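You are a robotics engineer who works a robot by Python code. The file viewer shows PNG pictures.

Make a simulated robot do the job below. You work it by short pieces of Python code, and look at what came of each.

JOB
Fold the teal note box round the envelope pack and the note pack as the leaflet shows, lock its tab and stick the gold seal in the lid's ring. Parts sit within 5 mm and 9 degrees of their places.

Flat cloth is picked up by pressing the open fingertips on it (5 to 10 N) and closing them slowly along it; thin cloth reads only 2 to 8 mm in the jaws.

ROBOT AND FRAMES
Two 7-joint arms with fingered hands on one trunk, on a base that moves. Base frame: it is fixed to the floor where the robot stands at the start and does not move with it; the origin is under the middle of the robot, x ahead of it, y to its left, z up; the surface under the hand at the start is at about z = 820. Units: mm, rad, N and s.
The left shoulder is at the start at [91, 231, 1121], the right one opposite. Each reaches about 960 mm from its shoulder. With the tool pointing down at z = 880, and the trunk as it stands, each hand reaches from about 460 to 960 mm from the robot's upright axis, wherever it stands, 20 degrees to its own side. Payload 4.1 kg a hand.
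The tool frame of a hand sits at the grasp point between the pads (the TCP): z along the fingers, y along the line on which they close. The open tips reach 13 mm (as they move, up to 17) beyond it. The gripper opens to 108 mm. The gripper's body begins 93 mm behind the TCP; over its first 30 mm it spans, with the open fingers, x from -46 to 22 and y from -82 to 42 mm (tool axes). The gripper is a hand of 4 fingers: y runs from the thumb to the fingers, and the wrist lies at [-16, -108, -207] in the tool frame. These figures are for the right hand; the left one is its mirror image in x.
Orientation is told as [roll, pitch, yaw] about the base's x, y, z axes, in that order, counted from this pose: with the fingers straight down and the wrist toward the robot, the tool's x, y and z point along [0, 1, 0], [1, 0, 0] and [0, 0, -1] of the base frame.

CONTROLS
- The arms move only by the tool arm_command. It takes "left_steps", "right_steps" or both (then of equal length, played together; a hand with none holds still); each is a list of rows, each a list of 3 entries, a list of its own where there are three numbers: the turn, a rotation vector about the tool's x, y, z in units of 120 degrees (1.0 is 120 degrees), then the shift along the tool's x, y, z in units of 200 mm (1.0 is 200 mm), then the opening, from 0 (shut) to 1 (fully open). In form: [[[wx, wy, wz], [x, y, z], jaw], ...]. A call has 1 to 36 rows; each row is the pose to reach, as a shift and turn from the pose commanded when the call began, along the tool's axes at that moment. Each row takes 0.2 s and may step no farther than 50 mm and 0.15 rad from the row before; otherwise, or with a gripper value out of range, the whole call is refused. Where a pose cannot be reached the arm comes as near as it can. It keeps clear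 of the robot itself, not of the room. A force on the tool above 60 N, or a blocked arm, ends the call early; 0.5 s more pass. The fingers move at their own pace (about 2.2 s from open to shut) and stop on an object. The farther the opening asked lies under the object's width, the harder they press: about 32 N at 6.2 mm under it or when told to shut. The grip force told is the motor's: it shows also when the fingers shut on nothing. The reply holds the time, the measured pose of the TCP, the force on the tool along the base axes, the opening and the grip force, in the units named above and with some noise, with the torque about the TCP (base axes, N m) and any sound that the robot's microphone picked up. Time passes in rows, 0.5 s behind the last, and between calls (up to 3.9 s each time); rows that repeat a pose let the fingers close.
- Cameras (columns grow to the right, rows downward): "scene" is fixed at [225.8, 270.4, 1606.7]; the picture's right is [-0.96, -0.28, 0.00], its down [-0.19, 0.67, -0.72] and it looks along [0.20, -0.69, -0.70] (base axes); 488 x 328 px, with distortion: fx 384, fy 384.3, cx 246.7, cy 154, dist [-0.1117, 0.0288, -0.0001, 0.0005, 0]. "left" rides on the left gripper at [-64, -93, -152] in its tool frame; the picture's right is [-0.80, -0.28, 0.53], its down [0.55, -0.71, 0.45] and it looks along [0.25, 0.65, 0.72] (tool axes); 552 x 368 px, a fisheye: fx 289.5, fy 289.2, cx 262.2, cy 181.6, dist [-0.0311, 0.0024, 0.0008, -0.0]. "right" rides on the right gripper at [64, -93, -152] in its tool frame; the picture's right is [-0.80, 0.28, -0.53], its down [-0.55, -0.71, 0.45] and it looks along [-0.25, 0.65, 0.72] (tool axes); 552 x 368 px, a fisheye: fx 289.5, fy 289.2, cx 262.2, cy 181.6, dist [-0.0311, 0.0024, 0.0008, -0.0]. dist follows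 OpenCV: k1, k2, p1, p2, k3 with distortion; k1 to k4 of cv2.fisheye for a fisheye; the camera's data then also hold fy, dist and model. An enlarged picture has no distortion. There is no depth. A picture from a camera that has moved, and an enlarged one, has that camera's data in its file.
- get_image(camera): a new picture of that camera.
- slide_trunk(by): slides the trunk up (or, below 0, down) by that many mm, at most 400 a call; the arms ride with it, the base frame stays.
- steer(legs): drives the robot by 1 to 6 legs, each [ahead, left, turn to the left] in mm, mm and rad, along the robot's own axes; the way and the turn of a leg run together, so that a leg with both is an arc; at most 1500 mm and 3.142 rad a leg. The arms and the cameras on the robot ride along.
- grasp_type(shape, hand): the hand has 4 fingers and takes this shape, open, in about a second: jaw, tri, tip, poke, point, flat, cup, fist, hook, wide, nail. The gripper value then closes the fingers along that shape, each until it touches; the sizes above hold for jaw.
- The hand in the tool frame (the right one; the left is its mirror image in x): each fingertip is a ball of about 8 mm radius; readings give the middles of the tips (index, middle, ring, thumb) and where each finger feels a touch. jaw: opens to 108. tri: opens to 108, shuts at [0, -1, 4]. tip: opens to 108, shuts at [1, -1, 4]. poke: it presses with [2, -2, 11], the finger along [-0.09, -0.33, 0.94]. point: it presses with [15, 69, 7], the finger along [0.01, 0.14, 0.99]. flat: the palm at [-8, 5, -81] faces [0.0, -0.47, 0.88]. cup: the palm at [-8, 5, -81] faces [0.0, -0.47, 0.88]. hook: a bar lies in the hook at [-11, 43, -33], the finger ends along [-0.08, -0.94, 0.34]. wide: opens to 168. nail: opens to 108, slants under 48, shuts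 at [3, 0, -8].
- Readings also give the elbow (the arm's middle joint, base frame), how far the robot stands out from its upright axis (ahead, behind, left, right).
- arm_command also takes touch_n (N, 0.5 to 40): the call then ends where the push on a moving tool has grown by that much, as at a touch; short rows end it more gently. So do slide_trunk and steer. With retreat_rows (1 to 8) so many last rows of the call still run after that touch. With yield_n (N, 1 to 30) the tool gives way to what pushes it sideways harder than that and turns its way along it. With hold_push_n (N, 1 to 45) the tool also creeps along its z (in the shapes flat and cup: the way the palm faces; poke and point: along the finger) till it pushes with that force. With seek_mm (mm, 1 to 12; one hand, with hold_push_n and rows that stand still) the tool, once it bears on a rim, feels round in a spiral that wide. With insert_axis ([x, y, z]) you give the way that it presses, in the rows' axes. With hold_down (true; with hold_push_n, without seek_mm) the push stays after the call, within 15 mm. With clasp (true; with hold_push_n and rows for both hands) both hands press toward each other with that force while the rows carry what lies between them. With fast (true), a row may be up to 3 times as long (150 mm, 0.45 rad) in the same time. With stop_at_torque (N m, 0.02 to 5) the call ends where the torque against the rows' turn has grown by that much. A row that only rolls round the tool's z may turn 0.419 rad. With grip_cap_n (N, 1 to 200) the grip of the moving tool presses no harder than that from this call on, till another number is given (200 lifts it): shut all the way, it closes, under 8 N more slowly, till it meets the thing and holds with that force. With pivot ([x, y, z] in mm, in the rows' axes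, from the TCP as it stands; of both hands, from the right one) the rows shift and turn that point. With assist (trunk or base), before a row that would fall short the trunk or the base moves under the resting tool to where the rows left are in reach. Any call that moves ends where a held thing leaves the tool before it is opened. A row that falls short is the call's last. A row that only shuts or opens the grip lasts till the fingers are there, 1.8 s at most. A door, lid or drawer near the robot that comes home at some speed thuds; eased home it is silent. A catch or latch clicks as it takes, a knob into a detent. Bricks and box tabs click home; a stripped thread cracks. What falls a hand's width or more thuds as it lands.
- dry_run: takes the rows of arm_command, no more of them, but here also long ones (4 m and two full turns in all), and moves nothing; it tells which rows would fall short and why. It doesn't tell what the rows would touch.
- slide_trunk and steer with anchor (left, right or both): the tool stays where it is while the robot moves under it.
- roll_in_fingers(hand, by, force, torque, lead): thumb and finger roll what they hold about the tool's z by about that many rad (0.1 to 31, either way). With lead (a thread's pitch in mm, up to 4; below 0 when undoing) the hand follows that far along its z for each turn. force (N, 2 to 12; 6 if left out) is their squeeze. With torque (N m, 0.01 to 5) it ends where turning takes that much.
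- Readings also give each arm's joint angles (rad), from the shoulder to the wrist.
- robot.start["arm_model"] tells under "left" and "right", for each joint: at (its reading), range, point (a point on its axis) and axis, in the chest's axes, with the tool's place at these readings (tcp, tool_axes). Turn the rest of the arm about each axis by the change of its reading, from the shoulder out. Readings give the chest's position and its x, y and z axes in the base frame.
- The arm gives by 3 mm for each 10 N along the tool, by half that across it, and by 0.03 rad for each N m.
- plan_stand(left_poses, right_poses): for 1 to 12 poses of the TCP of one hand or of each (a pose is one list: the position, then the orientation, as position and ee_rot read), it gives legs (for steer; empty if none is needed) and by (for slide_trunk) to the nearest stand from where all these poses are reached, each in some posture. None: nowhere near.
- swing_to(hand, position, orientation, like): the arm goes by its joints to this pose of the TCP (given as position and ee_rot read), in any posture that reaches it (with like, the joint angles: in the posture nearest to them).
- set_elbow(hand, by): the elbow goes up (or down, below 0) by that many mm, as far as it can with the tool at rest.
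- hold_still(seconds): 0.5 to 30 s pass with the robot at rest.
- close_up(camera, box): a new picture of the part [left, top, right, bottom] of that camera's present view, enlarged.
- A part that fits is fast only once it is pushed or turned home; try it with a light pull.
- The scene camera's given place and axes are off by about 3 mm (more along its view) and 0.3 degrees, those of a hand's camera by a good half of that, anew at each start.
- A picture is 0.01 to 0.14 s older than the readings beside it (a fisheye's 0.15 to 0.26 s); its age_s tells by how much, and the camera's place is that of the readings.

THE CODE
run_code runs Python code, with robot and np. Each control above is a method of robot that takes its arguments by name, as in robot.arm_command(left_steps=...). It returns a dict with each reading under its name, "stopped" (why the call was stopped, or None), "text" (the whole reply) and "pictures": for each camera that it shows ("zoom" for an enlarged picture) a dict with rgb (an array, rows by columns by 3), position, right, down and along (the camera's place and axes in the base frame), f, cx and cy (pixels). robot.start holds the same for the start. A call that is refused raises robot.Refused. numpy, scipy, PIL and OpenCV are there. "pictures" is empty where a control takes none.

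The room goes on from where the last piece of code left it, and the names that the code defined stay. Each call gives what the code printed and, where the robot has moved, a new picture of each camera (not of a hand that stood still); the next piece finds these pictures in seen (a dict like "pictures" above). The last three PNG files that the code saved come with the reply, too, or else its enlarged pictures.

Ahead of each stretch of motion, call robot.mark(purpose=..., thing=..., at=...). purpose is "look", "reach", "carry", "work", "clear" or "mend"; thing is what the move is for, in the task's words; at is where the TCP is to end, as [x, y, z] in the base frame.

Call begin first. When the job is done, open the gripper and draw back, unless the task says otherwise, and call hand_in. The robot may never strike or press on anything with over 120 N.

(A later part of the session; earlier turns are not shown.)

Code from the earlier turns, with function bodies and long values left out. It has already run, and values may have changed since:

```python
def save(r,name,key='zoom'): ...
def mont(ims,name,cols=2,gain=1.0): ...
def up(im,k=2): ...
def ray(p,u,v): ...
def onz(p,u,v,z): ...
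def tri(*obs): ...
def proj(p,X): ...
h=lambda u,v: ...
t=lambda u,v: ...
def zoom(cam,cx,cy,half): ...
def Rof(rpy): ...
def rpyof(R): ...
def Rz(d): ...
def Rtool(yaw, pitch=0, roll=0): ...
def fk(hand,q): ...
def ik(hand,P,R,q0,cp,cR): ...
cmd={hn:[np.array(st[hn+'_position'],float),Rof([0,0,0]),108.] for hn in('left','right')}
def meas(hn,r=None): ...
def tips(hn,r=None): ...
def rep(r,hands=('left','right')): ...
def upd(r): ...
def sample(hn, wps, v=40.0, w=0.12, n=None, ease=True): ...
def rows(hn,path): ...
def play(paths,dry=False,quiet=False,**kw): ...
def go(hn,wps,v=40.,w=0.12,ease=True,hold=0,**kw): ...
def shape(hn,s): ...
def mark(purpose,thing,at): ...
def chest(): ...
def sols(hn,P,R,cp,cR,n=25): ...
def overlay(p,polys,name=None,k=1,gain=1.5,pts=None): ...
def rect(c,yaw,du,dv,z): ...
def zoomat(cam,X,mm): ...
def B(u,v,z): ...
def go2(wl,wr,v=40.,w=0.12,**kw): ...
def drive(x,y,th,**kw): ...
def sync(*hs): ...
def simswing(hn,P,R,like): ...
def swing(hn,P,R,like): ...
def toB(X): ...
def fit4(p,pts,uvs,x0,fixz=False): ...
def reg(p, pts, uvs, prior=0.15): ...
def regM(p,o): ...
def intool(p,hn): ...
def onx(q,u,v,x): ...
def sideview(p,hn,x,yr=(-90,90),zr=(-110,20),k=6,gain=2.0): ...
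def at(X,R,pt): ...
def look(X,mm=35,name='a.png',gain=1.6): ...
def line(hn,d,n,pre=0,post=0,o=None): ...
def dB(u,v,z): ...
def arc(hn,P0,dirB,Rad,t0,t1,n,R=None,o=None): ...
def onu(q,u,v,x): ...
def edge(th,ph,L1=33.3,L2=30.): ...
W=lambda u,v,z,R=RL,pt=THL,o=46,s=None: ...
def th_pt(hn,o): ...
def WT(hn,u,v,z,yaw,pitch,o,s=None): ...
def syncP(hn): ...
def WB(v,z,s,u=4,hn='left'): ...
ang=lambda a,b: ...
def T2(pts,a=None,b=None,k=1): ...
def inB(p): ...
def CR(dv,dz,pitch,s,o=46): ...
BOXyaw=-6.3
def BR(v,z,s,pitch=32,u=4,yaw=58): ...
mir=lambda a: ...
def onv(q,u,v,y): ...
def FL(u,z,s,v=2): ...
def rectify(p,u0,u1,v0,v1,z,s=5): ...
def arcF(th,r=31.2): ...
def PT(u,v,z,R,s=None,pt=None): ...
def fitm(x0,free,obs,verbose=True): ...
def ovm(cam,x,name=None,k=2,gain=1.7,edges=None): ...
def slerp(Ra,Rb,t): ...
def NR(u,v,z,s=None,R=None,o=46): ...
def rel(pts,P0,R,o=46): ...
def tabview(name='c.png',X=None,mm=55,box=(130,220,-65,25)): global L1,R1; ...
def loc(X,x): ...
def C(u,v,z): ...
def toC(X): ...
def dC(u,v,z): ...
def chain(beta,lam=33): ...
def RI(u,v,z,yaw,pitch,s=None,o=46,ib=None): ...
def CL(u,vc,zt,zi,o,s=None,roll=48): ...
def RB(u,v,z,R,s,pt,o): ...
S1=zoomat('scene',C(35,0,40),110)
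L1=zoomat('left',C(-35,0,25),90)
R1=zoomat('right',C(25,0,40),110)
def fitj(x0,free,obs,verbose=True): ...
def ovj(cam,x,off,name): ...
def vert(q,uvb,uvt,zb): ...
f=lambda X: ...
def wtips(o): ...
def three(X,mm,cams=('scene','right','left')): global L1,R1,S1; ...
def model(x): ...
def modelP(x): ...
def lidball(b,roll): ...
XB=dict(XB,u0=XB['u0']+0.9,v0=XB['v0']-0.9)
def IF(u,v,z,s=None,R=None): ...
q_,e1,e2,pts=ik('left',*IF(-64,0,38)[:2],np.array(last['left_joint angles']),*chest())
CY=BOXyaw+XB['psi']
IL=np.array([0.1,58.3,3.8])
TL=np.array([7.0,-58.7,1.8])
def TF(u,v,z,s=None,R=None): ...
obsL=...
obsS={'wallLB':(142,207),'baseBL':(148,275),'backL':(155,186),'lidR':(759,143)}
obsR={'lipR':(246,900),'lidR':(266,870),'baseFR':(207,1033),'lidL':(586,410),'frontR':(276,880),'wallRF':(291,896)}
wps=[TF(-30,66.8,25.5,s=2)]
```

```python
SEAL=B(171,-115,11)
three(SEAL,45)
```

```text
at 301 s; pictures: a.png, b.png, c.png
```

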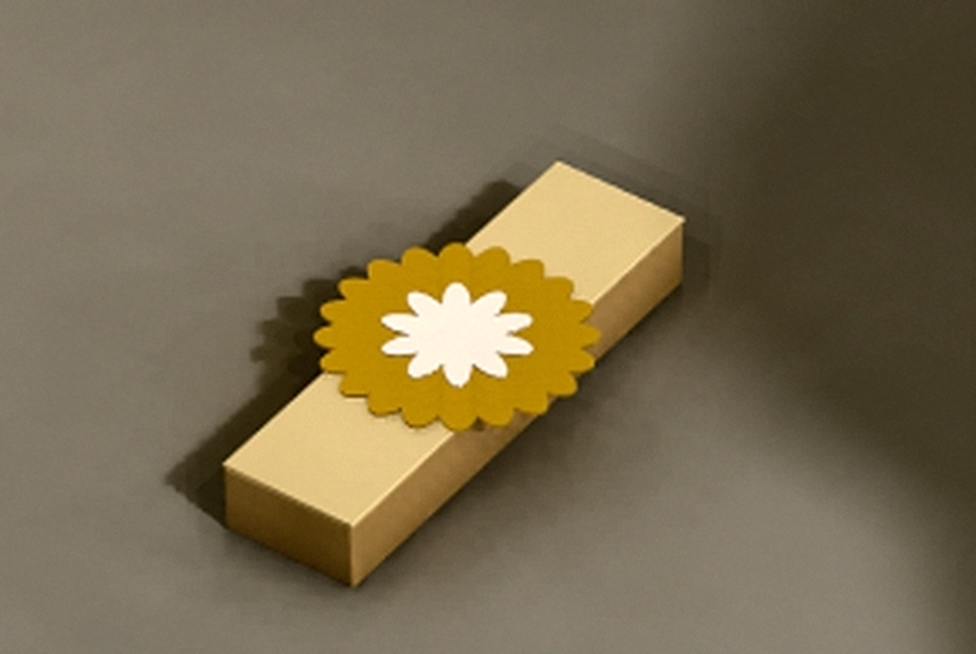

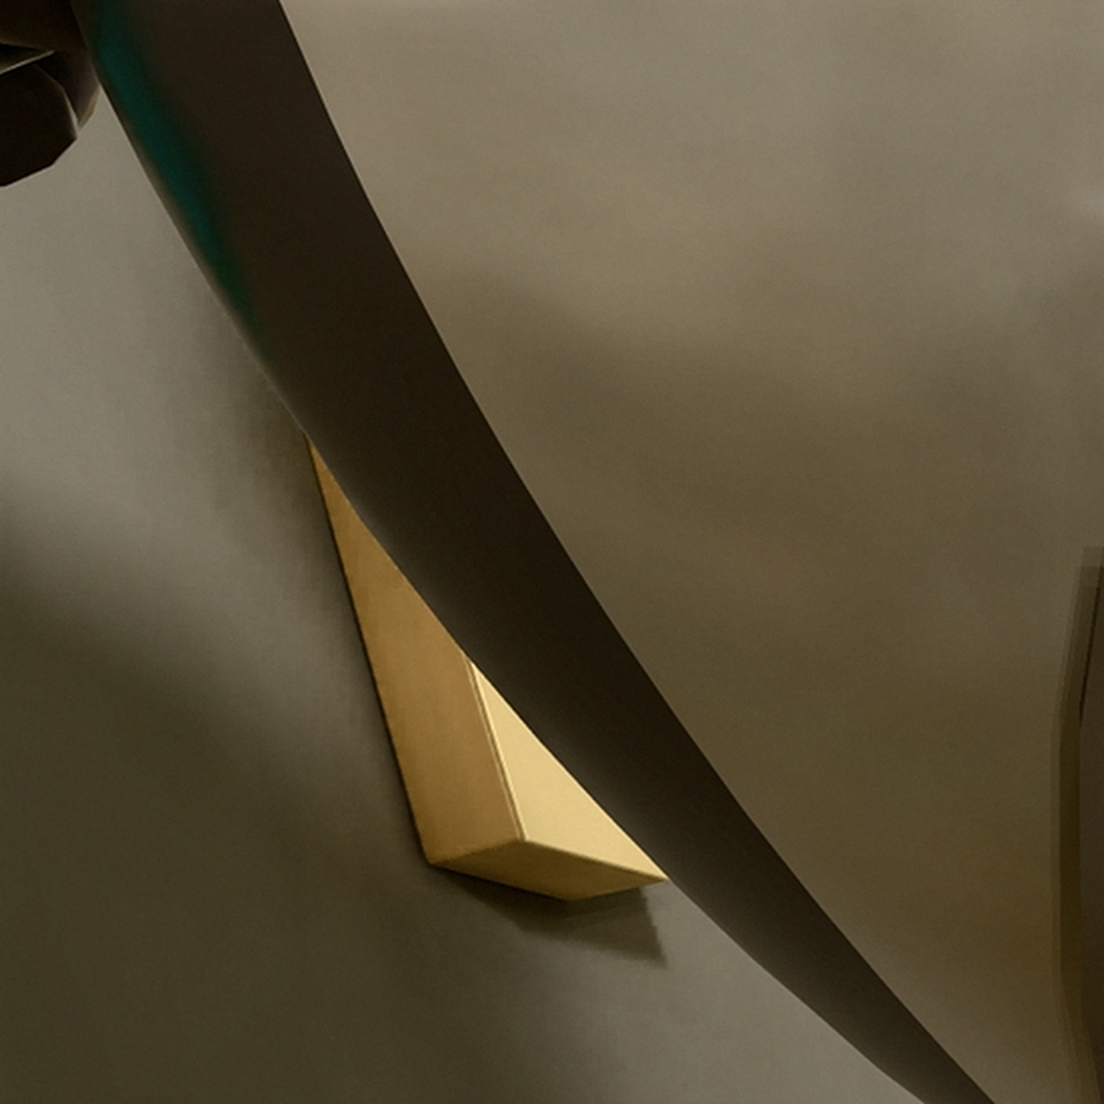

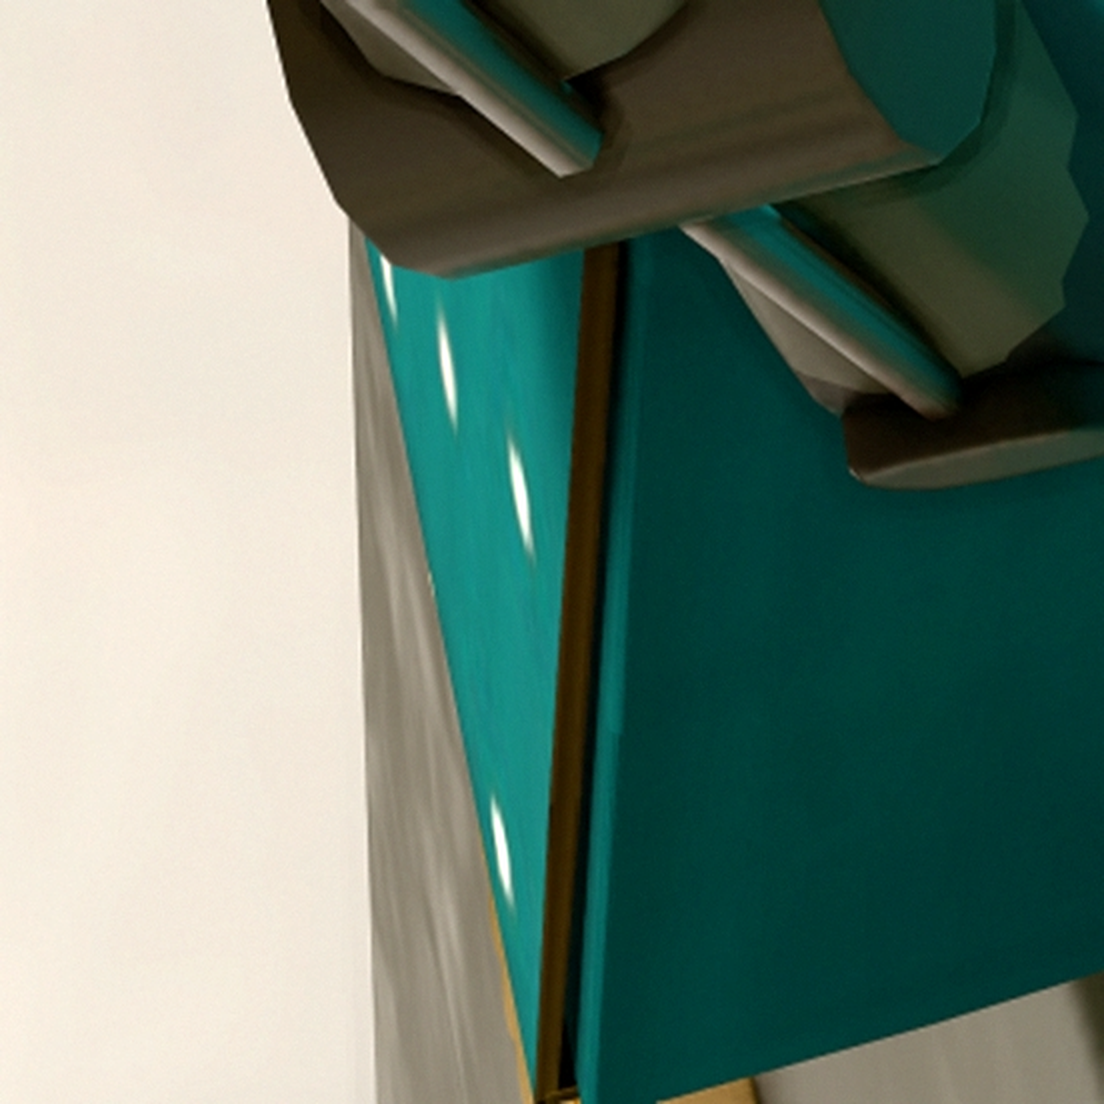

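```python
Ss,Rs=S1,R1
from scipy.optimize import least_squares
def blk(p):
    x,y,a,L,W,H=p[:6]
    d=np.array([np.cos(a),np.sin(a),0]); n=np.array([-np.sin(a),np.cos(a),0])
    f=lambda s,t,z: np.array([x,y,820+z])+s*L*d+t*W*n
    return f
oS={(1,-1,1):(225,465),(1,1,1):(352,526),(-1,1,1):(683,219),(-1,-1,1):(558,162),(1,-1,0):(226,524),(1,1,0):(352,586),(-1,1,0):(682,285)}
oR={(-1,1,1):(525,841),(-1,-1,1):(668,880),(-1,1,0):(430,861),(-1,-1,0):(571,900)}
def res(p):
    f=blk(p); r=[]
    for cam,o,off in ((Ss,oS,p[6:9]),(Rs,oR,p[9:12])):
        for (s,t,z),uv in o.items():
            X=f(s,t,z*p[5])+off
            d=np.linalg.norm(X-np.array(cam['position']))
            r+=list((np.array(proj(cam,X)).ravel()-np.array(h(*uv)))*d/cam['f'])
    r+=list((p[6:9]-dB(3,1,-2))*0.1)+list((p[9:12]-dB(-2.5,0.5,0))*0.3)
    return np.array(r)
s=least_squares(res,[473,-593,np.radians(71),42,12,11,0,0,0,0,0,0]); pB=s.x
print(np.round(pB,1),np.degrees(pB[2]),np.sqrt(np.mean(s.fun**2)))
c=dict(Ss); c['position']=np.array(c['position'])-pB[6:9]
print('seal centre',np.round(onz(c,*h(457,334),820+pB[5]+1),1))
for uv in [(315,337),(600,336),(457,242),(457,431),(457,282),(381,348),(532,348),(458,387)]:
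    X=onz(c,*h(*uv),820+pB[5]+1); d=X-onz(c,*h(457,334),820+pB[5]+1); print(uv,np.round(np.linalg.norm(d),1),np.round(np.degrees(np.arctan2(d[1],d[0])),1))
z=robot.close_up(camera='scene',box=[135,160,195,215])['pictures']['zoom']
from PIL import Image
Image.fromarray(z['rgb']).resize((z['rgb'].shape[1]*2,z['rgb'].shape[0]*2),Image.LANCZOS).save('a.png')
z2=robot.close_up(camera='right',box=[345,70,415,125])['pictures']['zoom']
Image.fromarray(z2['rgb']).resize((z2['rgb'].shape[1]*2,z2['rgb'].shape[0]*2),Image.LANCZOS).save('b.png')
```

```text
[ 476.3 -593.     1.2   39.6   10.8   11.3    0.6    1.3   -2.5   -2.2    0.7   -0. ] 70.32269261819461 0.15788279833790325
seal centre [ 476.4 -593.2  832.3]
(315, 337) 19.8 17.9
(600, 336) 19.9 -165.2
(457, 242) 19.8 -73.9
(457, 431) 20.4 106.1
(457, 282) 11.1 -73.9
(381, 348) 11.0 31.7
(532, 348) 10.9 -179.9
(458, 387) 11.2 106.8
at 301 s; pictures: a.png, b.png
```

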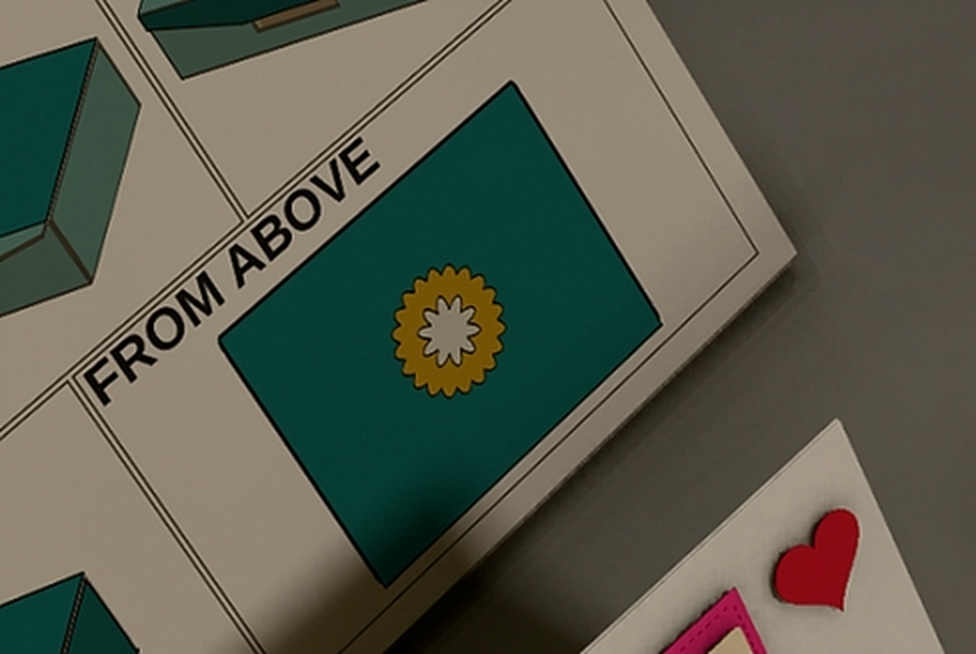

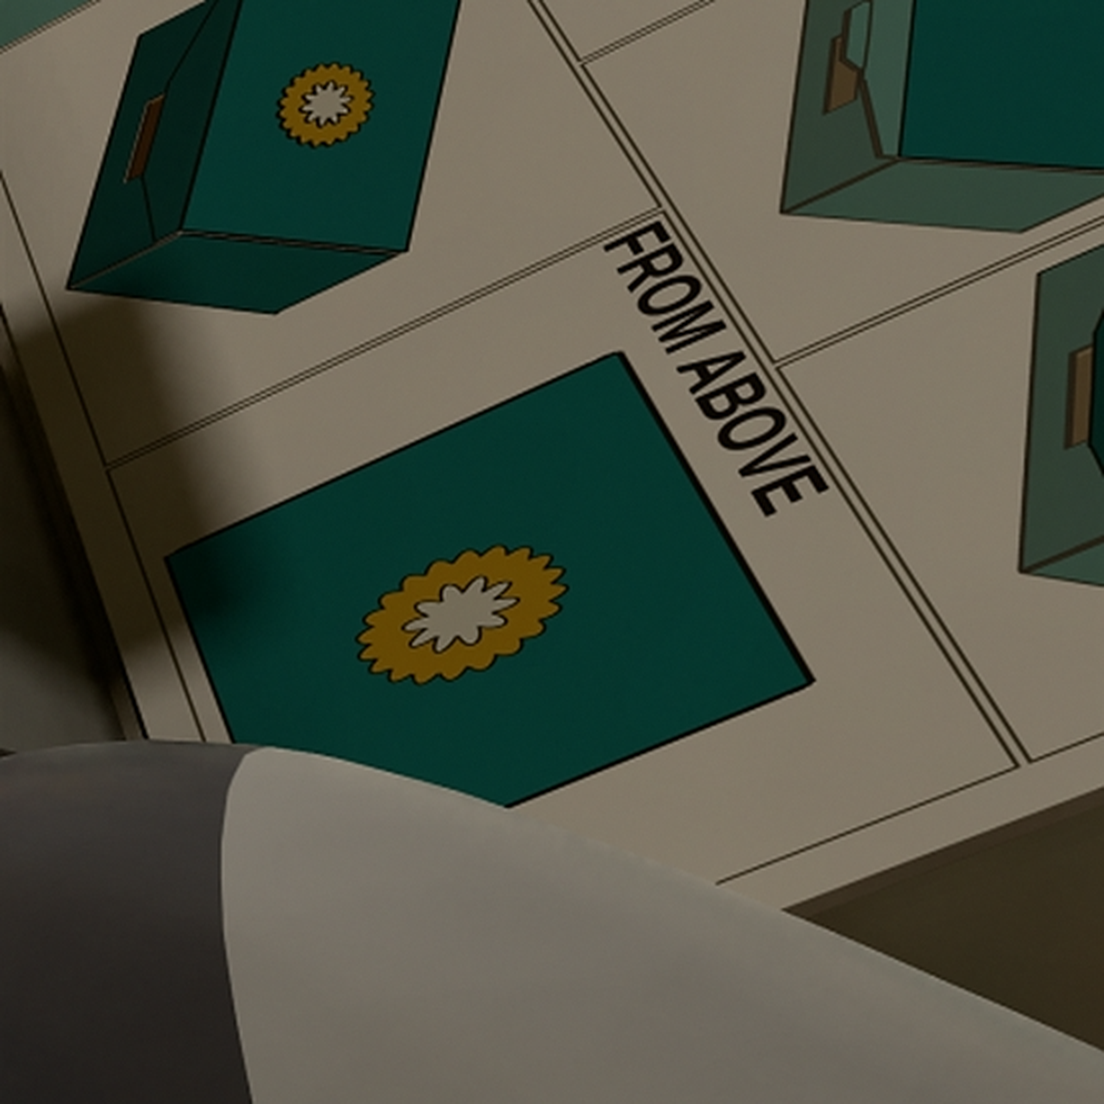

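```python
import cv2
im=np.array(Image.open('a.png'))
src=np.float32([(219,340),(513,81),(661,324),(386,586)])
dst=np.float32([(50,50),(50+124.4*6,50),(50+124.4*6,50+94*6),(50,50+94*6)])
Hh=cv2.getPerspectiveTransform(src,dst)
w=cv2.warpPerspective(im,Hh,(850,670),flags=cv2.INTER_CUBIC)
Image.fromarray(np.clip(w*1.6,0,255).astype(np.uint8)).save('a.png')
g=w[...,2].astype(float)
cx_,cy_=50+62.2*6,50+47*6
mask=(g>70)&((np.indices(g.shape)[1]-cx_)**2+(np.indices(g.shape)[0]-cy_)**2<100**2)
ys,xs=np.nonzero(mask); mx,my=xs.mean(),ys.mean(); print((mx-cx_)/6,(my-cy_)/6)
zc=(xs-mx)+1j*(-(ys-my)); 
for n in (8,9,10,11,12): 
    a=np.mean((zc/np.abs(zc))**n*np.abs(zc)); print(n,np.round(abs(a),2),np.round(np.degrees(np.angle(a))/n,1))
# real seal
rs=[];
gg=Ss['rgb']; ys,xs=np.nonzero(gg[...,2]>200)
pts=np.array([onz(c,x,y,832.3) for x,y in zip(xs,ys)]); pts=pts[np.linalg.norm(pts[:,:2]-[476.4,-593.2],axis=1)<13]
m_=pts.mean(0); zc=(pts[:,0]-m_[0])+1j*(pts[:,1]-m_[1]); a=np.mean((zc/np.abs(zc))**10*np.abs(zc)); print(m_,abs(a),np.degrees(np.angle(a))/10)
```

```text
-0.1566670845347081 -0.4575237140111123
8 0.26 -13.3
9 0.16 -0.4
10 12.36 0.1
11 0.12 16.3
12 0.45 -5.4
Traceback (most recent call last):
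  File "code193", line 18, in <module>
    pts=np.array([onz(c,x,y,832.3) for x,y in zip(xs,ys)]); pts=pts[np.linalg.norm(pts[:,:2]-[476.4,-593.2],axis=1)<13]
                                                                                   ~~~^^^^^^
IndexError: too many indices for array: array is 1-dimensional, but 2 were indexed
at 301 s; pictures: a.png
```

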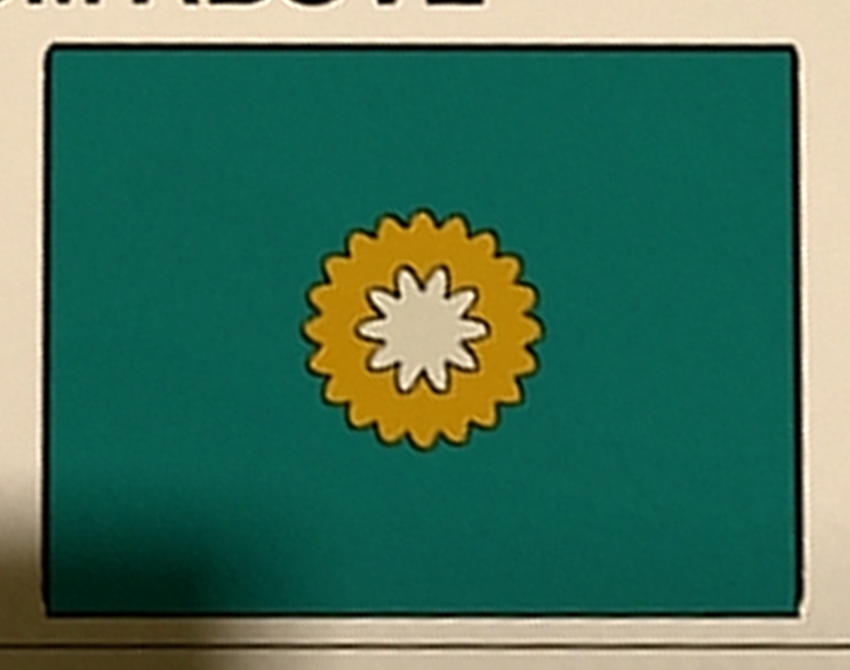

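```python
print(cmd['left'][2] if isinstance(cmd['left'],(list,tuple)) else cmd['left'], cmd['right'])
Pl,Rl=meas('left'); Pr=np.array(cmd['right'][0]); Rr=cmd['right'][1]
Pl=np.array(cmd['left'][0]); Rl=cmd['left'][1]
pl=[(Pl+dC(-0.3*k,k,0.2*k),Rl,104) for k in (2,5,9,13,16,18)]
pr=[(Pr+dC(0,0,k),Rr,108) for k in (0,0,3,8,18,32)]
mark('clear','note box',pr[-1][0])
r=play({'left':pl,'right':pr})
three(C(-10,0,22),90)
```

```text
104.0 [array([ 284.5, -545.6,  847.4]), array([[-0.9,  0.5, -0. ],
       [ 0.5,  0.9,  0.1],
       [ 0.1,  0.1, -1. ]]), 108]
t 302.6 stopped None
left [275.3, -412.6, 849.3] rot [  49.8   -5.1 -141.3] F [-0.3, -0.3, 0.2] T [-0.01, -0.01, 0.01] open 103.9 grip 0.0
   tips [[-0.7, 57.7, 3.4], [10.6, -3.2, -51.3], [26.9, -8.1, -59.9], [6.9, -58.9, 3.3]] cmd-meas [0.9 0.8 0.7]
right [283.1, -546.1, 878.2] rot [ 5.2 -4.2 58.8] F [0.5, -0.2, 0.9] T [-0.01, 0.03, -0.02] open 103.6 grip 0.0
   tips [[15.1, 66.2, 0.3], [-11.3, -6.5, -60.8], [-26.9, -10.9, -68.0], [11.4, 34.4, -29.0]] cmd-meas [1.4 0.5 1.2]
  > left joints allow a turn about the tool's z of: [4.014, -1.92]
  > right joints allow a turn about the tool's z of: [1.571, -3.142]
at 303 s; pictures: scene, right, left, a.png, b.png, c.png
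```

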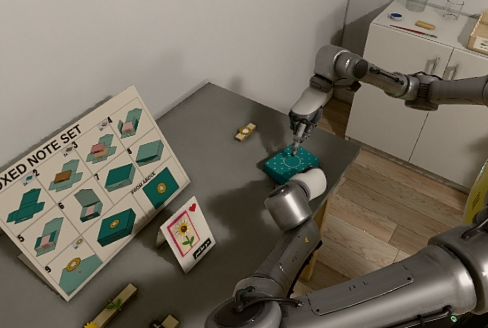

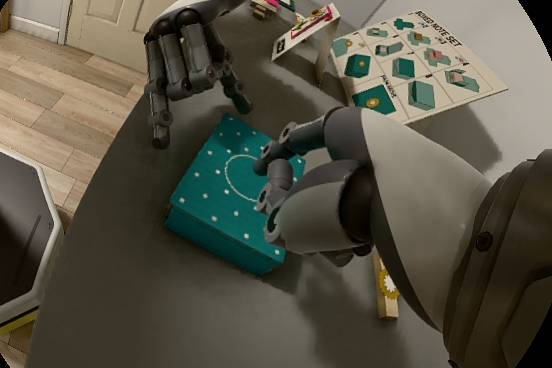

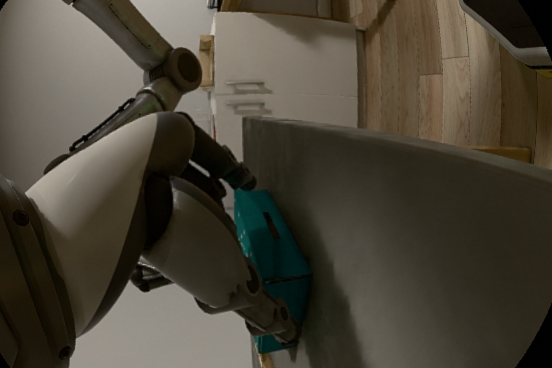

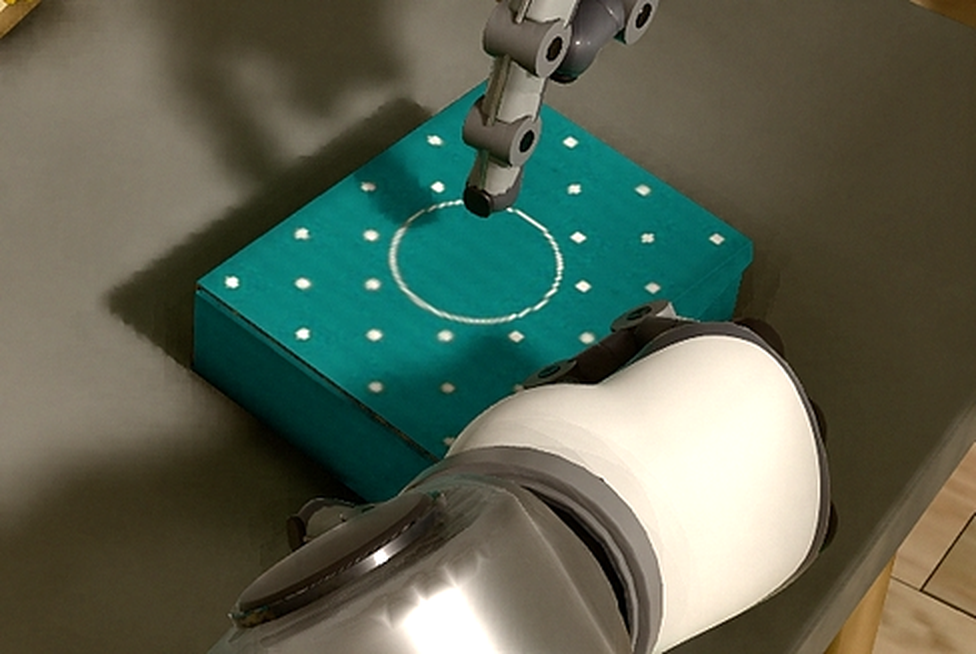

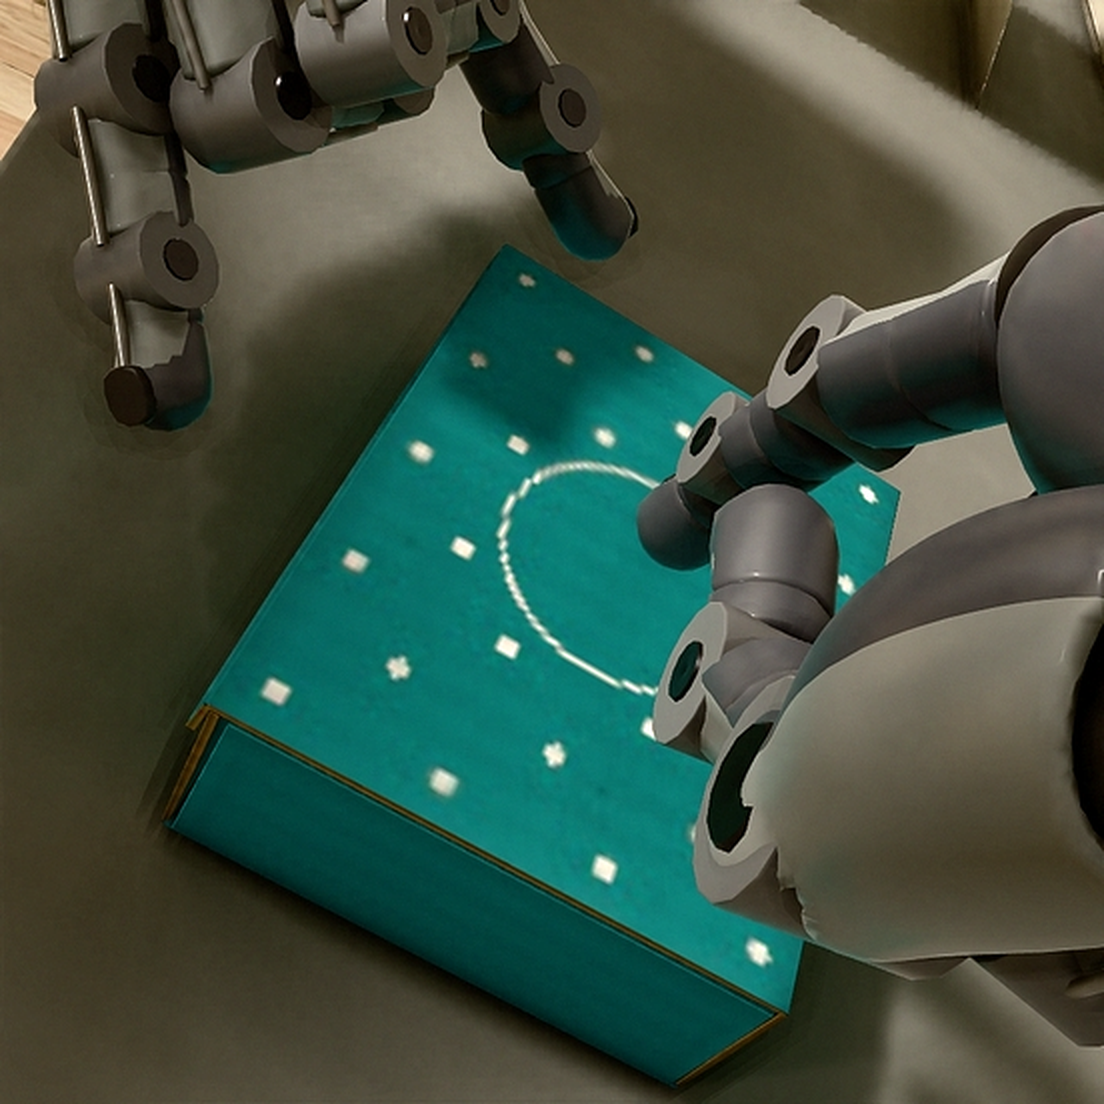

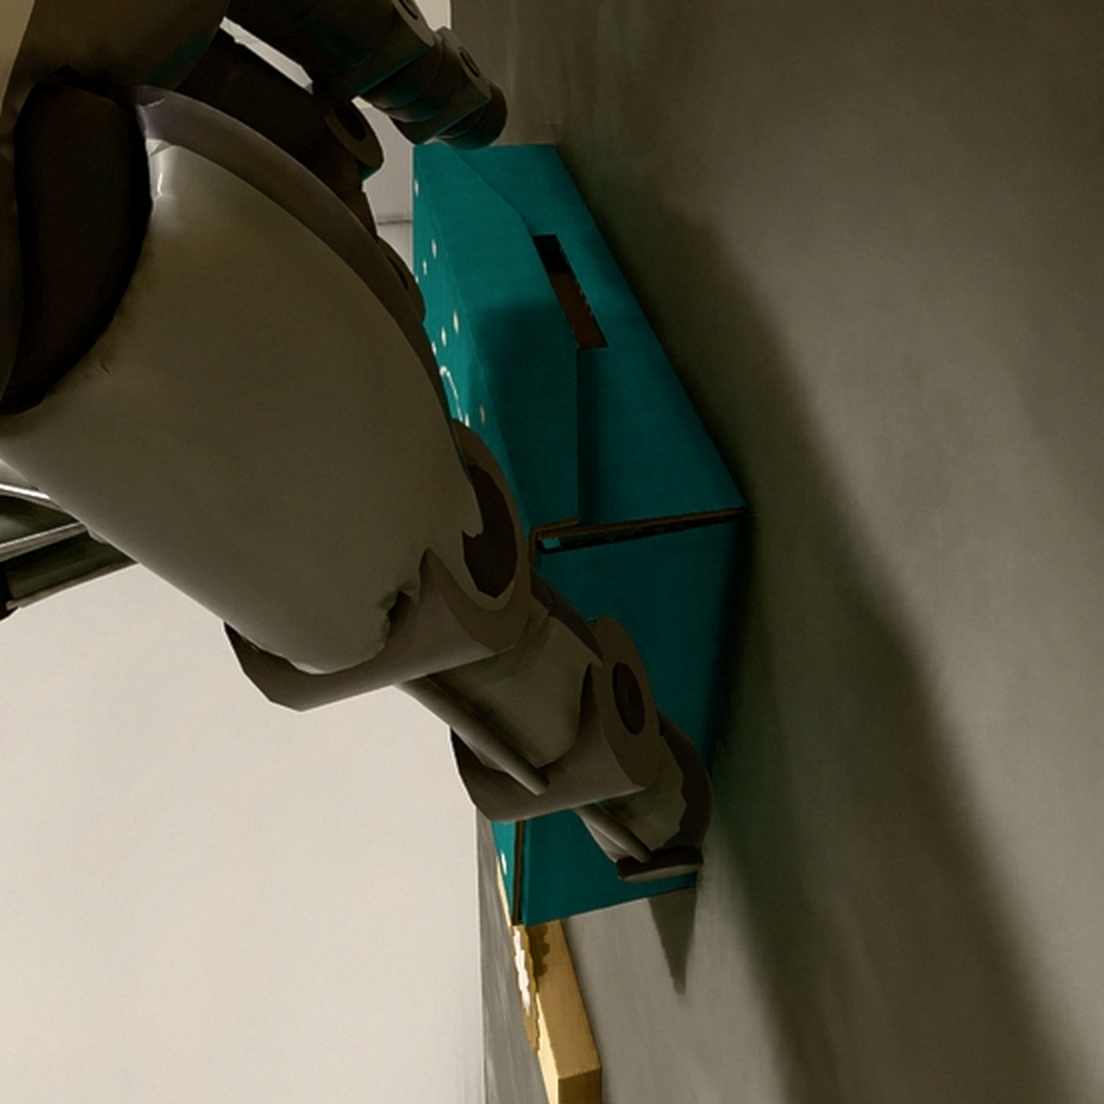

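```python
obsL={'wallLB':(527,926),'baseBL':(697,884),'baseFL':(745,510),'baseFR':(553,145),'lidR':(415,146),'backL':(514,924),'lipL':(578,522),'lidL':(532,531),'wallLF':(543,550)}
obsS={'wallLB':(195,293),'baseBL':(193,366),'backL':(197,282),'lidR':(751,241)}
obsR={'lipR':(191,726),'lidR':(207,706),'baseFR':(166,822),'lidL':(506,245),'frontR':(215,714),'wallRF':(229,727),'backR':(787,1014),'baseBR':(677,1086),'backL':(899,491),'wallRB':(773,1018)}
XJ,offs=fitj(XB,['u0','v0','psi','tL','tR','tF','tP','tD','tB'],[(L1,obsL),(R1,obsR),(S1,obsS)])
print('ring in scene',np.round(toC(onz(S1,*h(476,262),820+36)),1))
SEAL=np.array([476.4,-593.2,832.0]); print('seal in C',np.round(toC(SEAL),1))
def lcam(P,R):
    return {'position':P+R@np.array([-64,-93,-152.]),'right':R@np.array([-.8,-.28,.53]),'down':R@np.array([.55,-.71,.45]),'along':R@np.array([.25,.65,.72])}
def fpx(c,X):
    d=X-c['position']; x,y,z=d@c['right'],d@c['down'],d@c['along']; r=np.hypot(x,y); th=np.arctan2(r,z); th=th*(1-0.0311*th**2)
    return np.round([262.2+289.5*th*x/r,181.6+289.2*th*y/r])
P,R=meas('left'); print(np.round(toC(P)),np.round(toC(lcam(P,R)['position'])),fpx(lcam(P,R),SEAL),fpx(lcam(P,R),C(0,0,36)))
for q,yaw,ro in [((-110,120,90),-100,50),((-120,110,110),-90,55),((-110,130,110),-100,60),((-100,140,120),-105,60),((-130,100,110),-95,65),((-110,140,130),-100,65)]:
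    R=Rtool(CY+yaw,5,ro); P=C(*q); c_=lcam(P,R)
    print(q,yaw,ro,'cam',np.round(toC(c_['position'])),fpx(c_,SEAL),fpx(c_,C(0,0,36)),'idx',np.round(toC(P+R@IL)),'th',np.round(toC(P+R@TL)),'wr',np.round(toC(P+R@np.array([16,-108,-207.]))))
```

```text
{'u0': -4.2, 'v0': -21.1, 'psi': -24.4, 'tL': 88.0, 'tR': 89.4, 'tF': 87.5, 'tP': 83.3, 'tD': 90.1, 'tB': 90.0} offs [ 0.2 -1.5  2.6 -3.1  0.6  2.1  2.9  0.9 -1.9] rms 0.42 max 0.9
ring in scene [ 0.4 -5.9 36. ]
seal in C [202.9 -21.1  12. ]
[-62.  31.  29.] [-176.  177.   70.] [262. 361.] [248. 276.]
(-110, 120, 90) -100 50 cam [-248.  243.  130.] [277. 294.] [280. 224.] idx [-117.   62.   93.] th [-94. 177.  89.] wr [-235.  264.  225.]
(-120, 110, 110) -90 55 cam [-281.  206.  137.] [297. 262.] [303. 206.] idx [-117.   52.  113.] th [-115.  169.  110.] wr [-280.  229.  232.]
(-110, 130, 110) -100 60 cam [-255.  251.  122.] [317. 275.] [311. 206.] idx [-117.   72.  113.] th [-95. 187. 110.] wr [-258.  276.  217.]
(-100, 140, 120) -105 60 cam [-234.  274.  132.] [324. 282.] [318. 205.] idx [-112.   83.  123.] th [-80. 196. 120.] wr [-235.  298.  227.]
(-130, 100, 110) -95 65 cam [-286.  207.  108.] [332. 271.] [325. 216.] idx [-132.   42.  114.] th [-120.  158.  110.] wr [-300.  232.  202.]
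(-110, 140, 130) -100 65 cam [-256.  260.  128.] [340. 260.] [332. 191.] idx [-117.   82.  134.] th [-95. 197. 130.] wr [-268.  286.  222.]
at 303 s; pictures: none, as the robot has not moved
```

```python
XB.update({k:XJ[k] for k in ['u0','v0','psi','tL','tR','tF','tP','tD','tB']}); CY=BOXyaw+XB['psi']
syncP('left'); syncP('right')
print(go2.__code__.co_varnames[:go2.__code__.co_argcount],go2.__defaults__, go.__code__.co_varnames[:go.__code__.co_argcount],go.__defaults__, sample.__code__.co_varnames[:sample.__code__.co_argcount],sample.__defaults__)
SY=70.2-90
RS=Rtool(SY,0,0)
Pl,Rl=meas('left'); Pr,Rr=meas('right')
RP=Rtool(CY-100,5,63)
wl=[(Pl+dC(-18,28,16),slerp(Rl,RP,0.2),104),(C(-140,185,95),RP,104)]
wr=[(Pr+np.array([12,-8,14.]),slerp(Rr,RS,0.08),108),(SEAL+np.array([-30,8,75.]),RS,108)]
go('left',wl,dry=True); go('right',wr+[(SEAL+np.array([0,0,-5.]),RS,108),(SEAL+np.array([-20,10,70.]),RS,108),(C(0,0,70),Rtool(CY,0,0),108),(C(0,0,35),Rtool(CY,0,0),108)],dry=True)
```

```text
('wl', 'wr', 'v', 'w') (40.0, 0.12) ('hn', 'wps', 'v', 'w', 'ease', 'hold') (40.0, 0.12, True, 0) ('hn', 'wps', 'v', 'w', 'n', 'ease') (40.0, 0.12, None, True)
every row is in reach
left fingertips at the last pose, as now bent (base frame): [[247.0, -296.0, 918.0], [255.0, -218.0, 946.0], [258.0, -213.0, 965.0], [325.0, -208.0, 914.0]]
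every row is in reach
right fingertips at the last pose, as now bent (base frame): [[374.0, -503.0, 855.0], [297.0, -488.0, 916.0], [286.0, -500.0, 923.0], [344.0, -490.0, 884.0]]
at 303 s; pictures: scene
```

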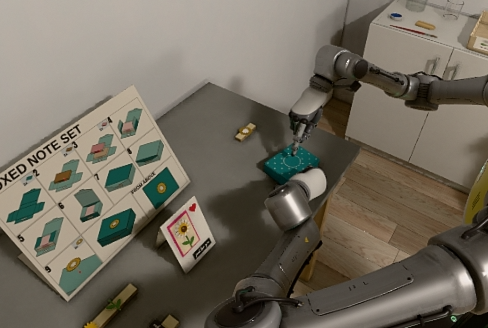

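```python
mark('reach','gold seal',wr[-1][0])
r=go2(wl,wr)
shape('right','nail')
three(SEAL+np.array([-10,0,25.]),75)
```

```text
t 306.3 stopped None
left [281.2, -248.4, 914.0] rot [  63.    -4.8 -130.5] F [0.2, -1.2, 0.3] T [-0.03, -0.01, 0.03] open 103.8 grip 0.1
   tips [[-0.7, 57.7, 3.4], [10.6, -3.2, -51.3], [26.9, -8.1, -59.9], [6.9, -58.9, 3.3]] cmd-meas [ 1.6 -1.9  1. ]
right [449.1, -585.8, 905.8] rot [  0.5  -0.1 -19.4] F [-0.7, 0.5, -0.1] T [-0.01, -0.04, 0.0] open 103.6 grip 0.0
   tips [[14.5, 66.8, -0.4], [-11.3, -6.5, -60.8], [-26.9, -10.9, -68.0], [11.4, 34.4, -29.0]] cmd-meas [-2.7  0.6  1.2]
  > left joints allow a turn about the tool's z of: [1.047, -1.92]
  > right joints allow a turn about the tool's z of: [0.698, -2.269]
at 307 s; pictures: scene, right, left, a.png, b.png, c.png
```

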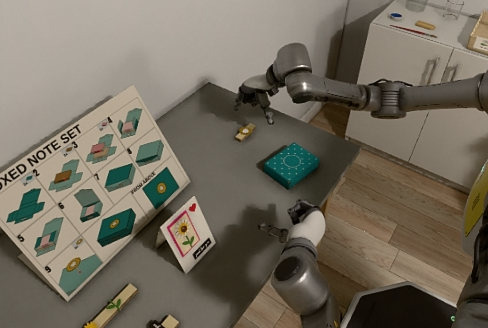

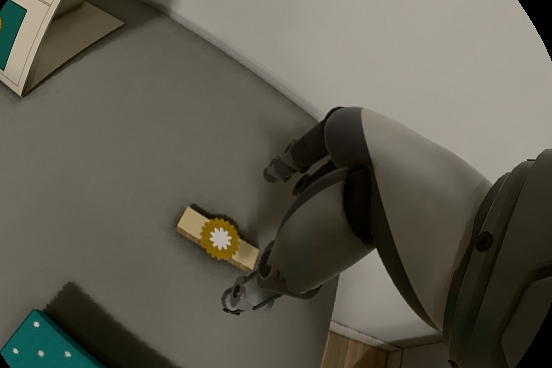

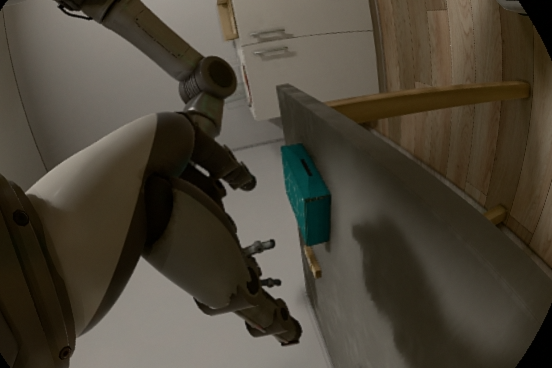

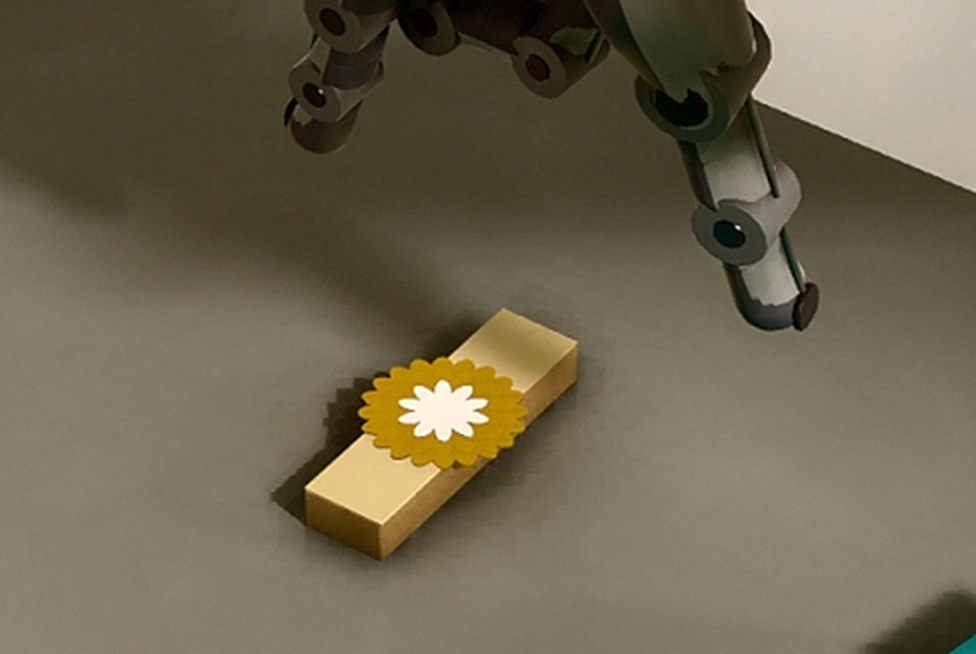

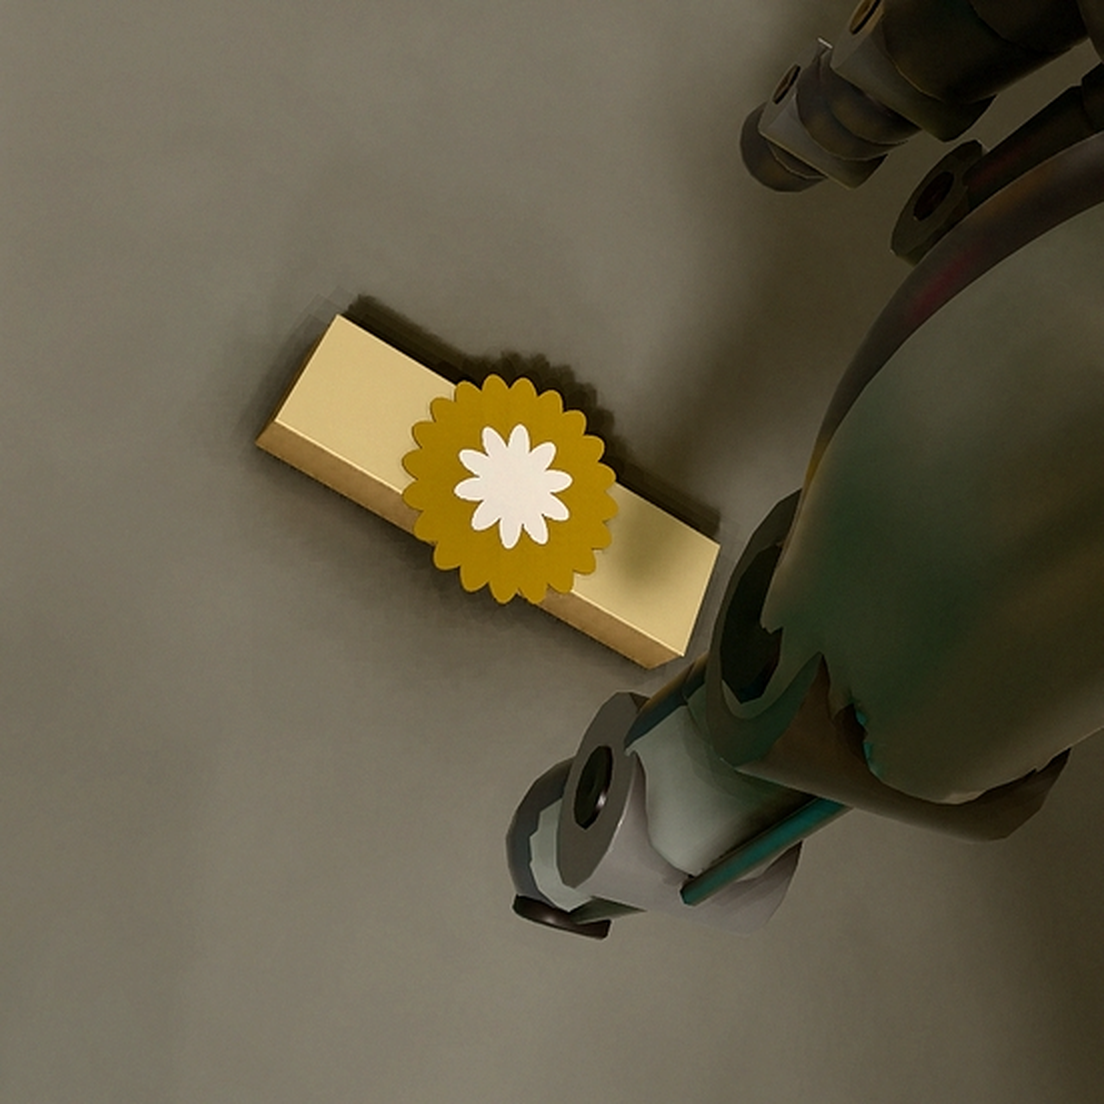

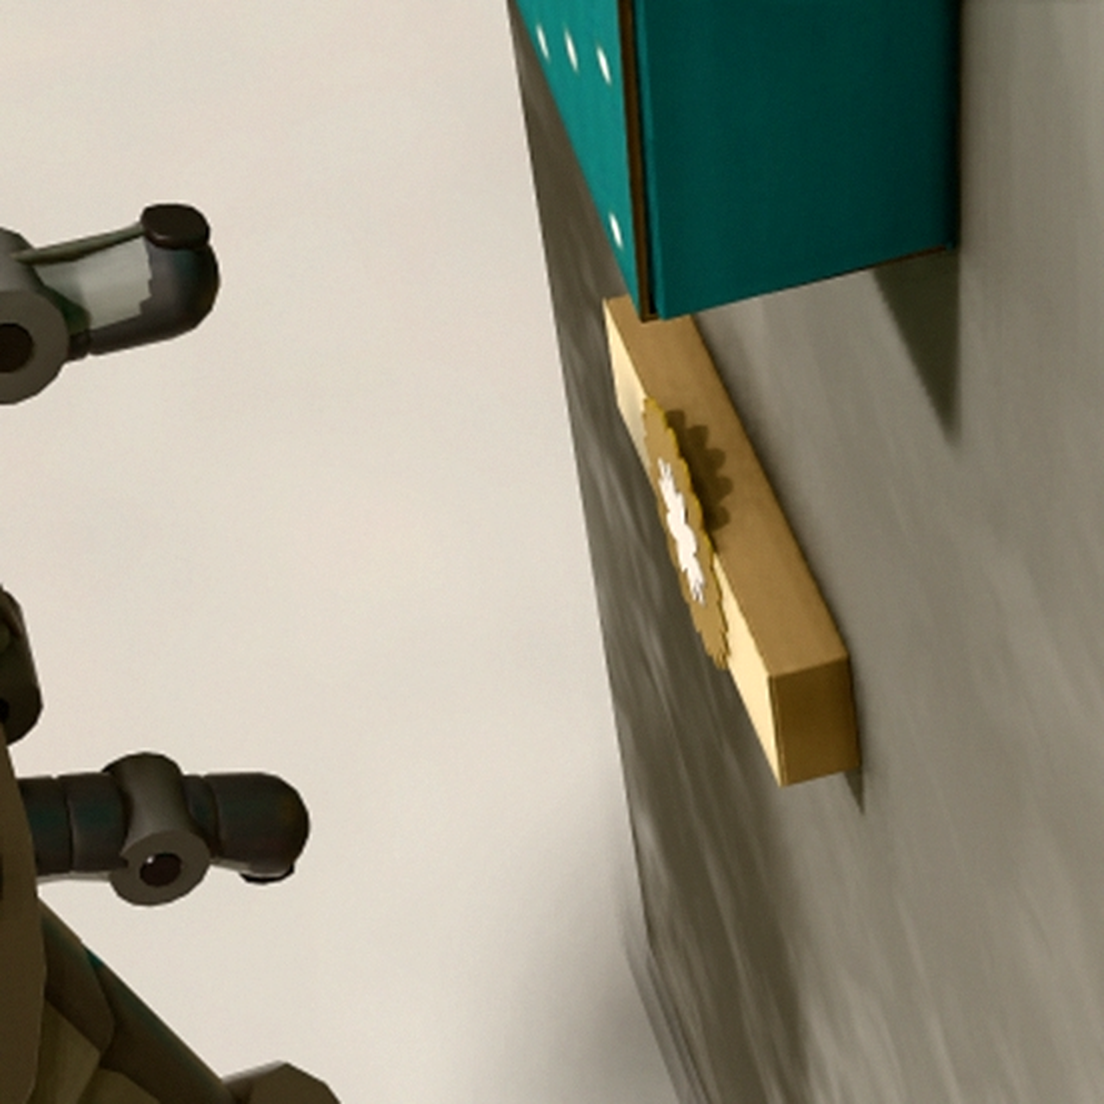

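```python
oS={(1,-1,1):(305,488),(1,1,1):(382,524),(-1,1,1):(577,344),(-1,-1,1):(505,309),(1,-1,0):(307,524),(1,1,0):(383,560),(-1,1,0):(577,382)}
oR={(1,-1,1):(338,316),(1,1,1):(275,421),(-1,1,1):(684,656),(-1,-1,1):(719,547),(1,1,0):(256,443),(-1,1,0):(649,669)}
oL={(1,-1,1):(782,786),(1,1,1):(772,678),(-1,1,1):(605,300),(1,-1,0):(859,768),(1,1,0):(848,656)}
cams=[(S1,oS),(R1,oR),(L1,oL)]
def res(p):
    f=blk(p); r=[]
    for i,(cam,o) in enumerate(cams):
        off=p[6+3*i:9+3*i]
        for (s,t,z),uv in o.items():
            X=f(s,t,z*p[5])+off
            d=np.linalg.norm(X-np.array(cam['position']))
            r+=list((np.array(proj(cam,X)).ravel()-np.array(h(*uv)))*d/cam['f'])
    r+=list(p[6:9]*0.05)+list(p[9:12]*0.1)+list(p[12:15]*0.05)
    return np.array(r)
s=least_squares(res,np.r_[pB[:6],np.zeros(9)]); pB=s.x
print(np.round(pB[:6],1),np.round(pB[6:].reshape(3,3),1),np.degrees(pB[2]),np.sqrt(np.mean(s.fun**2)))
for i,uv in enumerate([(443,411),(512,487),(682,531)]):
    cam=cams[i][0]; X=onz(cam,*h(*uv),820+pB[5]+0.8+pB[8+3*i]); print(np.round(X,1),np.round(X-pB[6+3*i:9+3*i],1))
print(meas('right')[0],[np.round(t,1) for t in tips('right')])
P,R=meas('right'); print([np.round(R.T@(t-P),1) for t in tips('right')])
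```

```text
[ 474.4 -590.6    1.2   39.5   10.8   11.2] [[ 2.  -0.2 -1.5]
 [-0.3 -0.1  1.7]
 [-0.8  0.5  3.3]] 70.30415004828478 0.1767221254381273
[ 476.9 -591.2  830.5] [ 474.9 -591.   832. ]
[ 473.9 -590.3  833.7] [ 474.2 -590.3  832. ]
[ 474.1 -591.5  835.3] [ 474.9 -592.1  832. ]
[ 449.  -586.   905.8] [array([ 506.3, -605.7,  901.7]), array([ 441.4, -594.4,  956.5]), array([ 432.4, -610.1,  965.5]), array([ 391.2, -573. ,  902.1])]
[array([ 0.5, 60.6,  4.2]), array([-10.1,  -4.3, -50.8]), array([-27.8,  -7.5, -59.9]), array([ -7. , -58.8,   3.5])]
at 307 s; pictures: none, as the robot has not moved
```

```python
SEAL=np.array([474.2,-590.4,832.0])
syncP('right')
wps=[(SEAL+np.array([-9,3,45.]),RS,75,9),(SEAL+np.array([0,0,20.])-RS@np.array([-1,0,0]),RS,47,6)]
mark('reach','gold seal',wps[-1][0])
r=go('right',wps,hold=2)
three(SEAL+np.array([0,0,12.]),45)
```

```text
t 310.0 stopped None
right [472.0, -589.9, 853.8] rot [  0.5  -0.1 -19.4] F [0.5, -0.1, -0.3] T [-0.02, -0.01, 0.02] open 48.7 grip 0.0
   tips [[0.3, 31.4, -6.7], [-10.1, -4.3, -50.8], [-27.8, -7.5, -59.9], [-2.3, -32.3, -8.1]] cmd-meas [ 2.5  0.4 -1.8]
  > left_mean force: [-0.28, -0.1, -0.01]
  > right_mean force: [0.14, 0.27, -0.15]
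  > right joints allow a turn about the tool's z of: [1.745, -1.92]
at 310 s; pictures: scene, right, a.png, b.png, c.png
```

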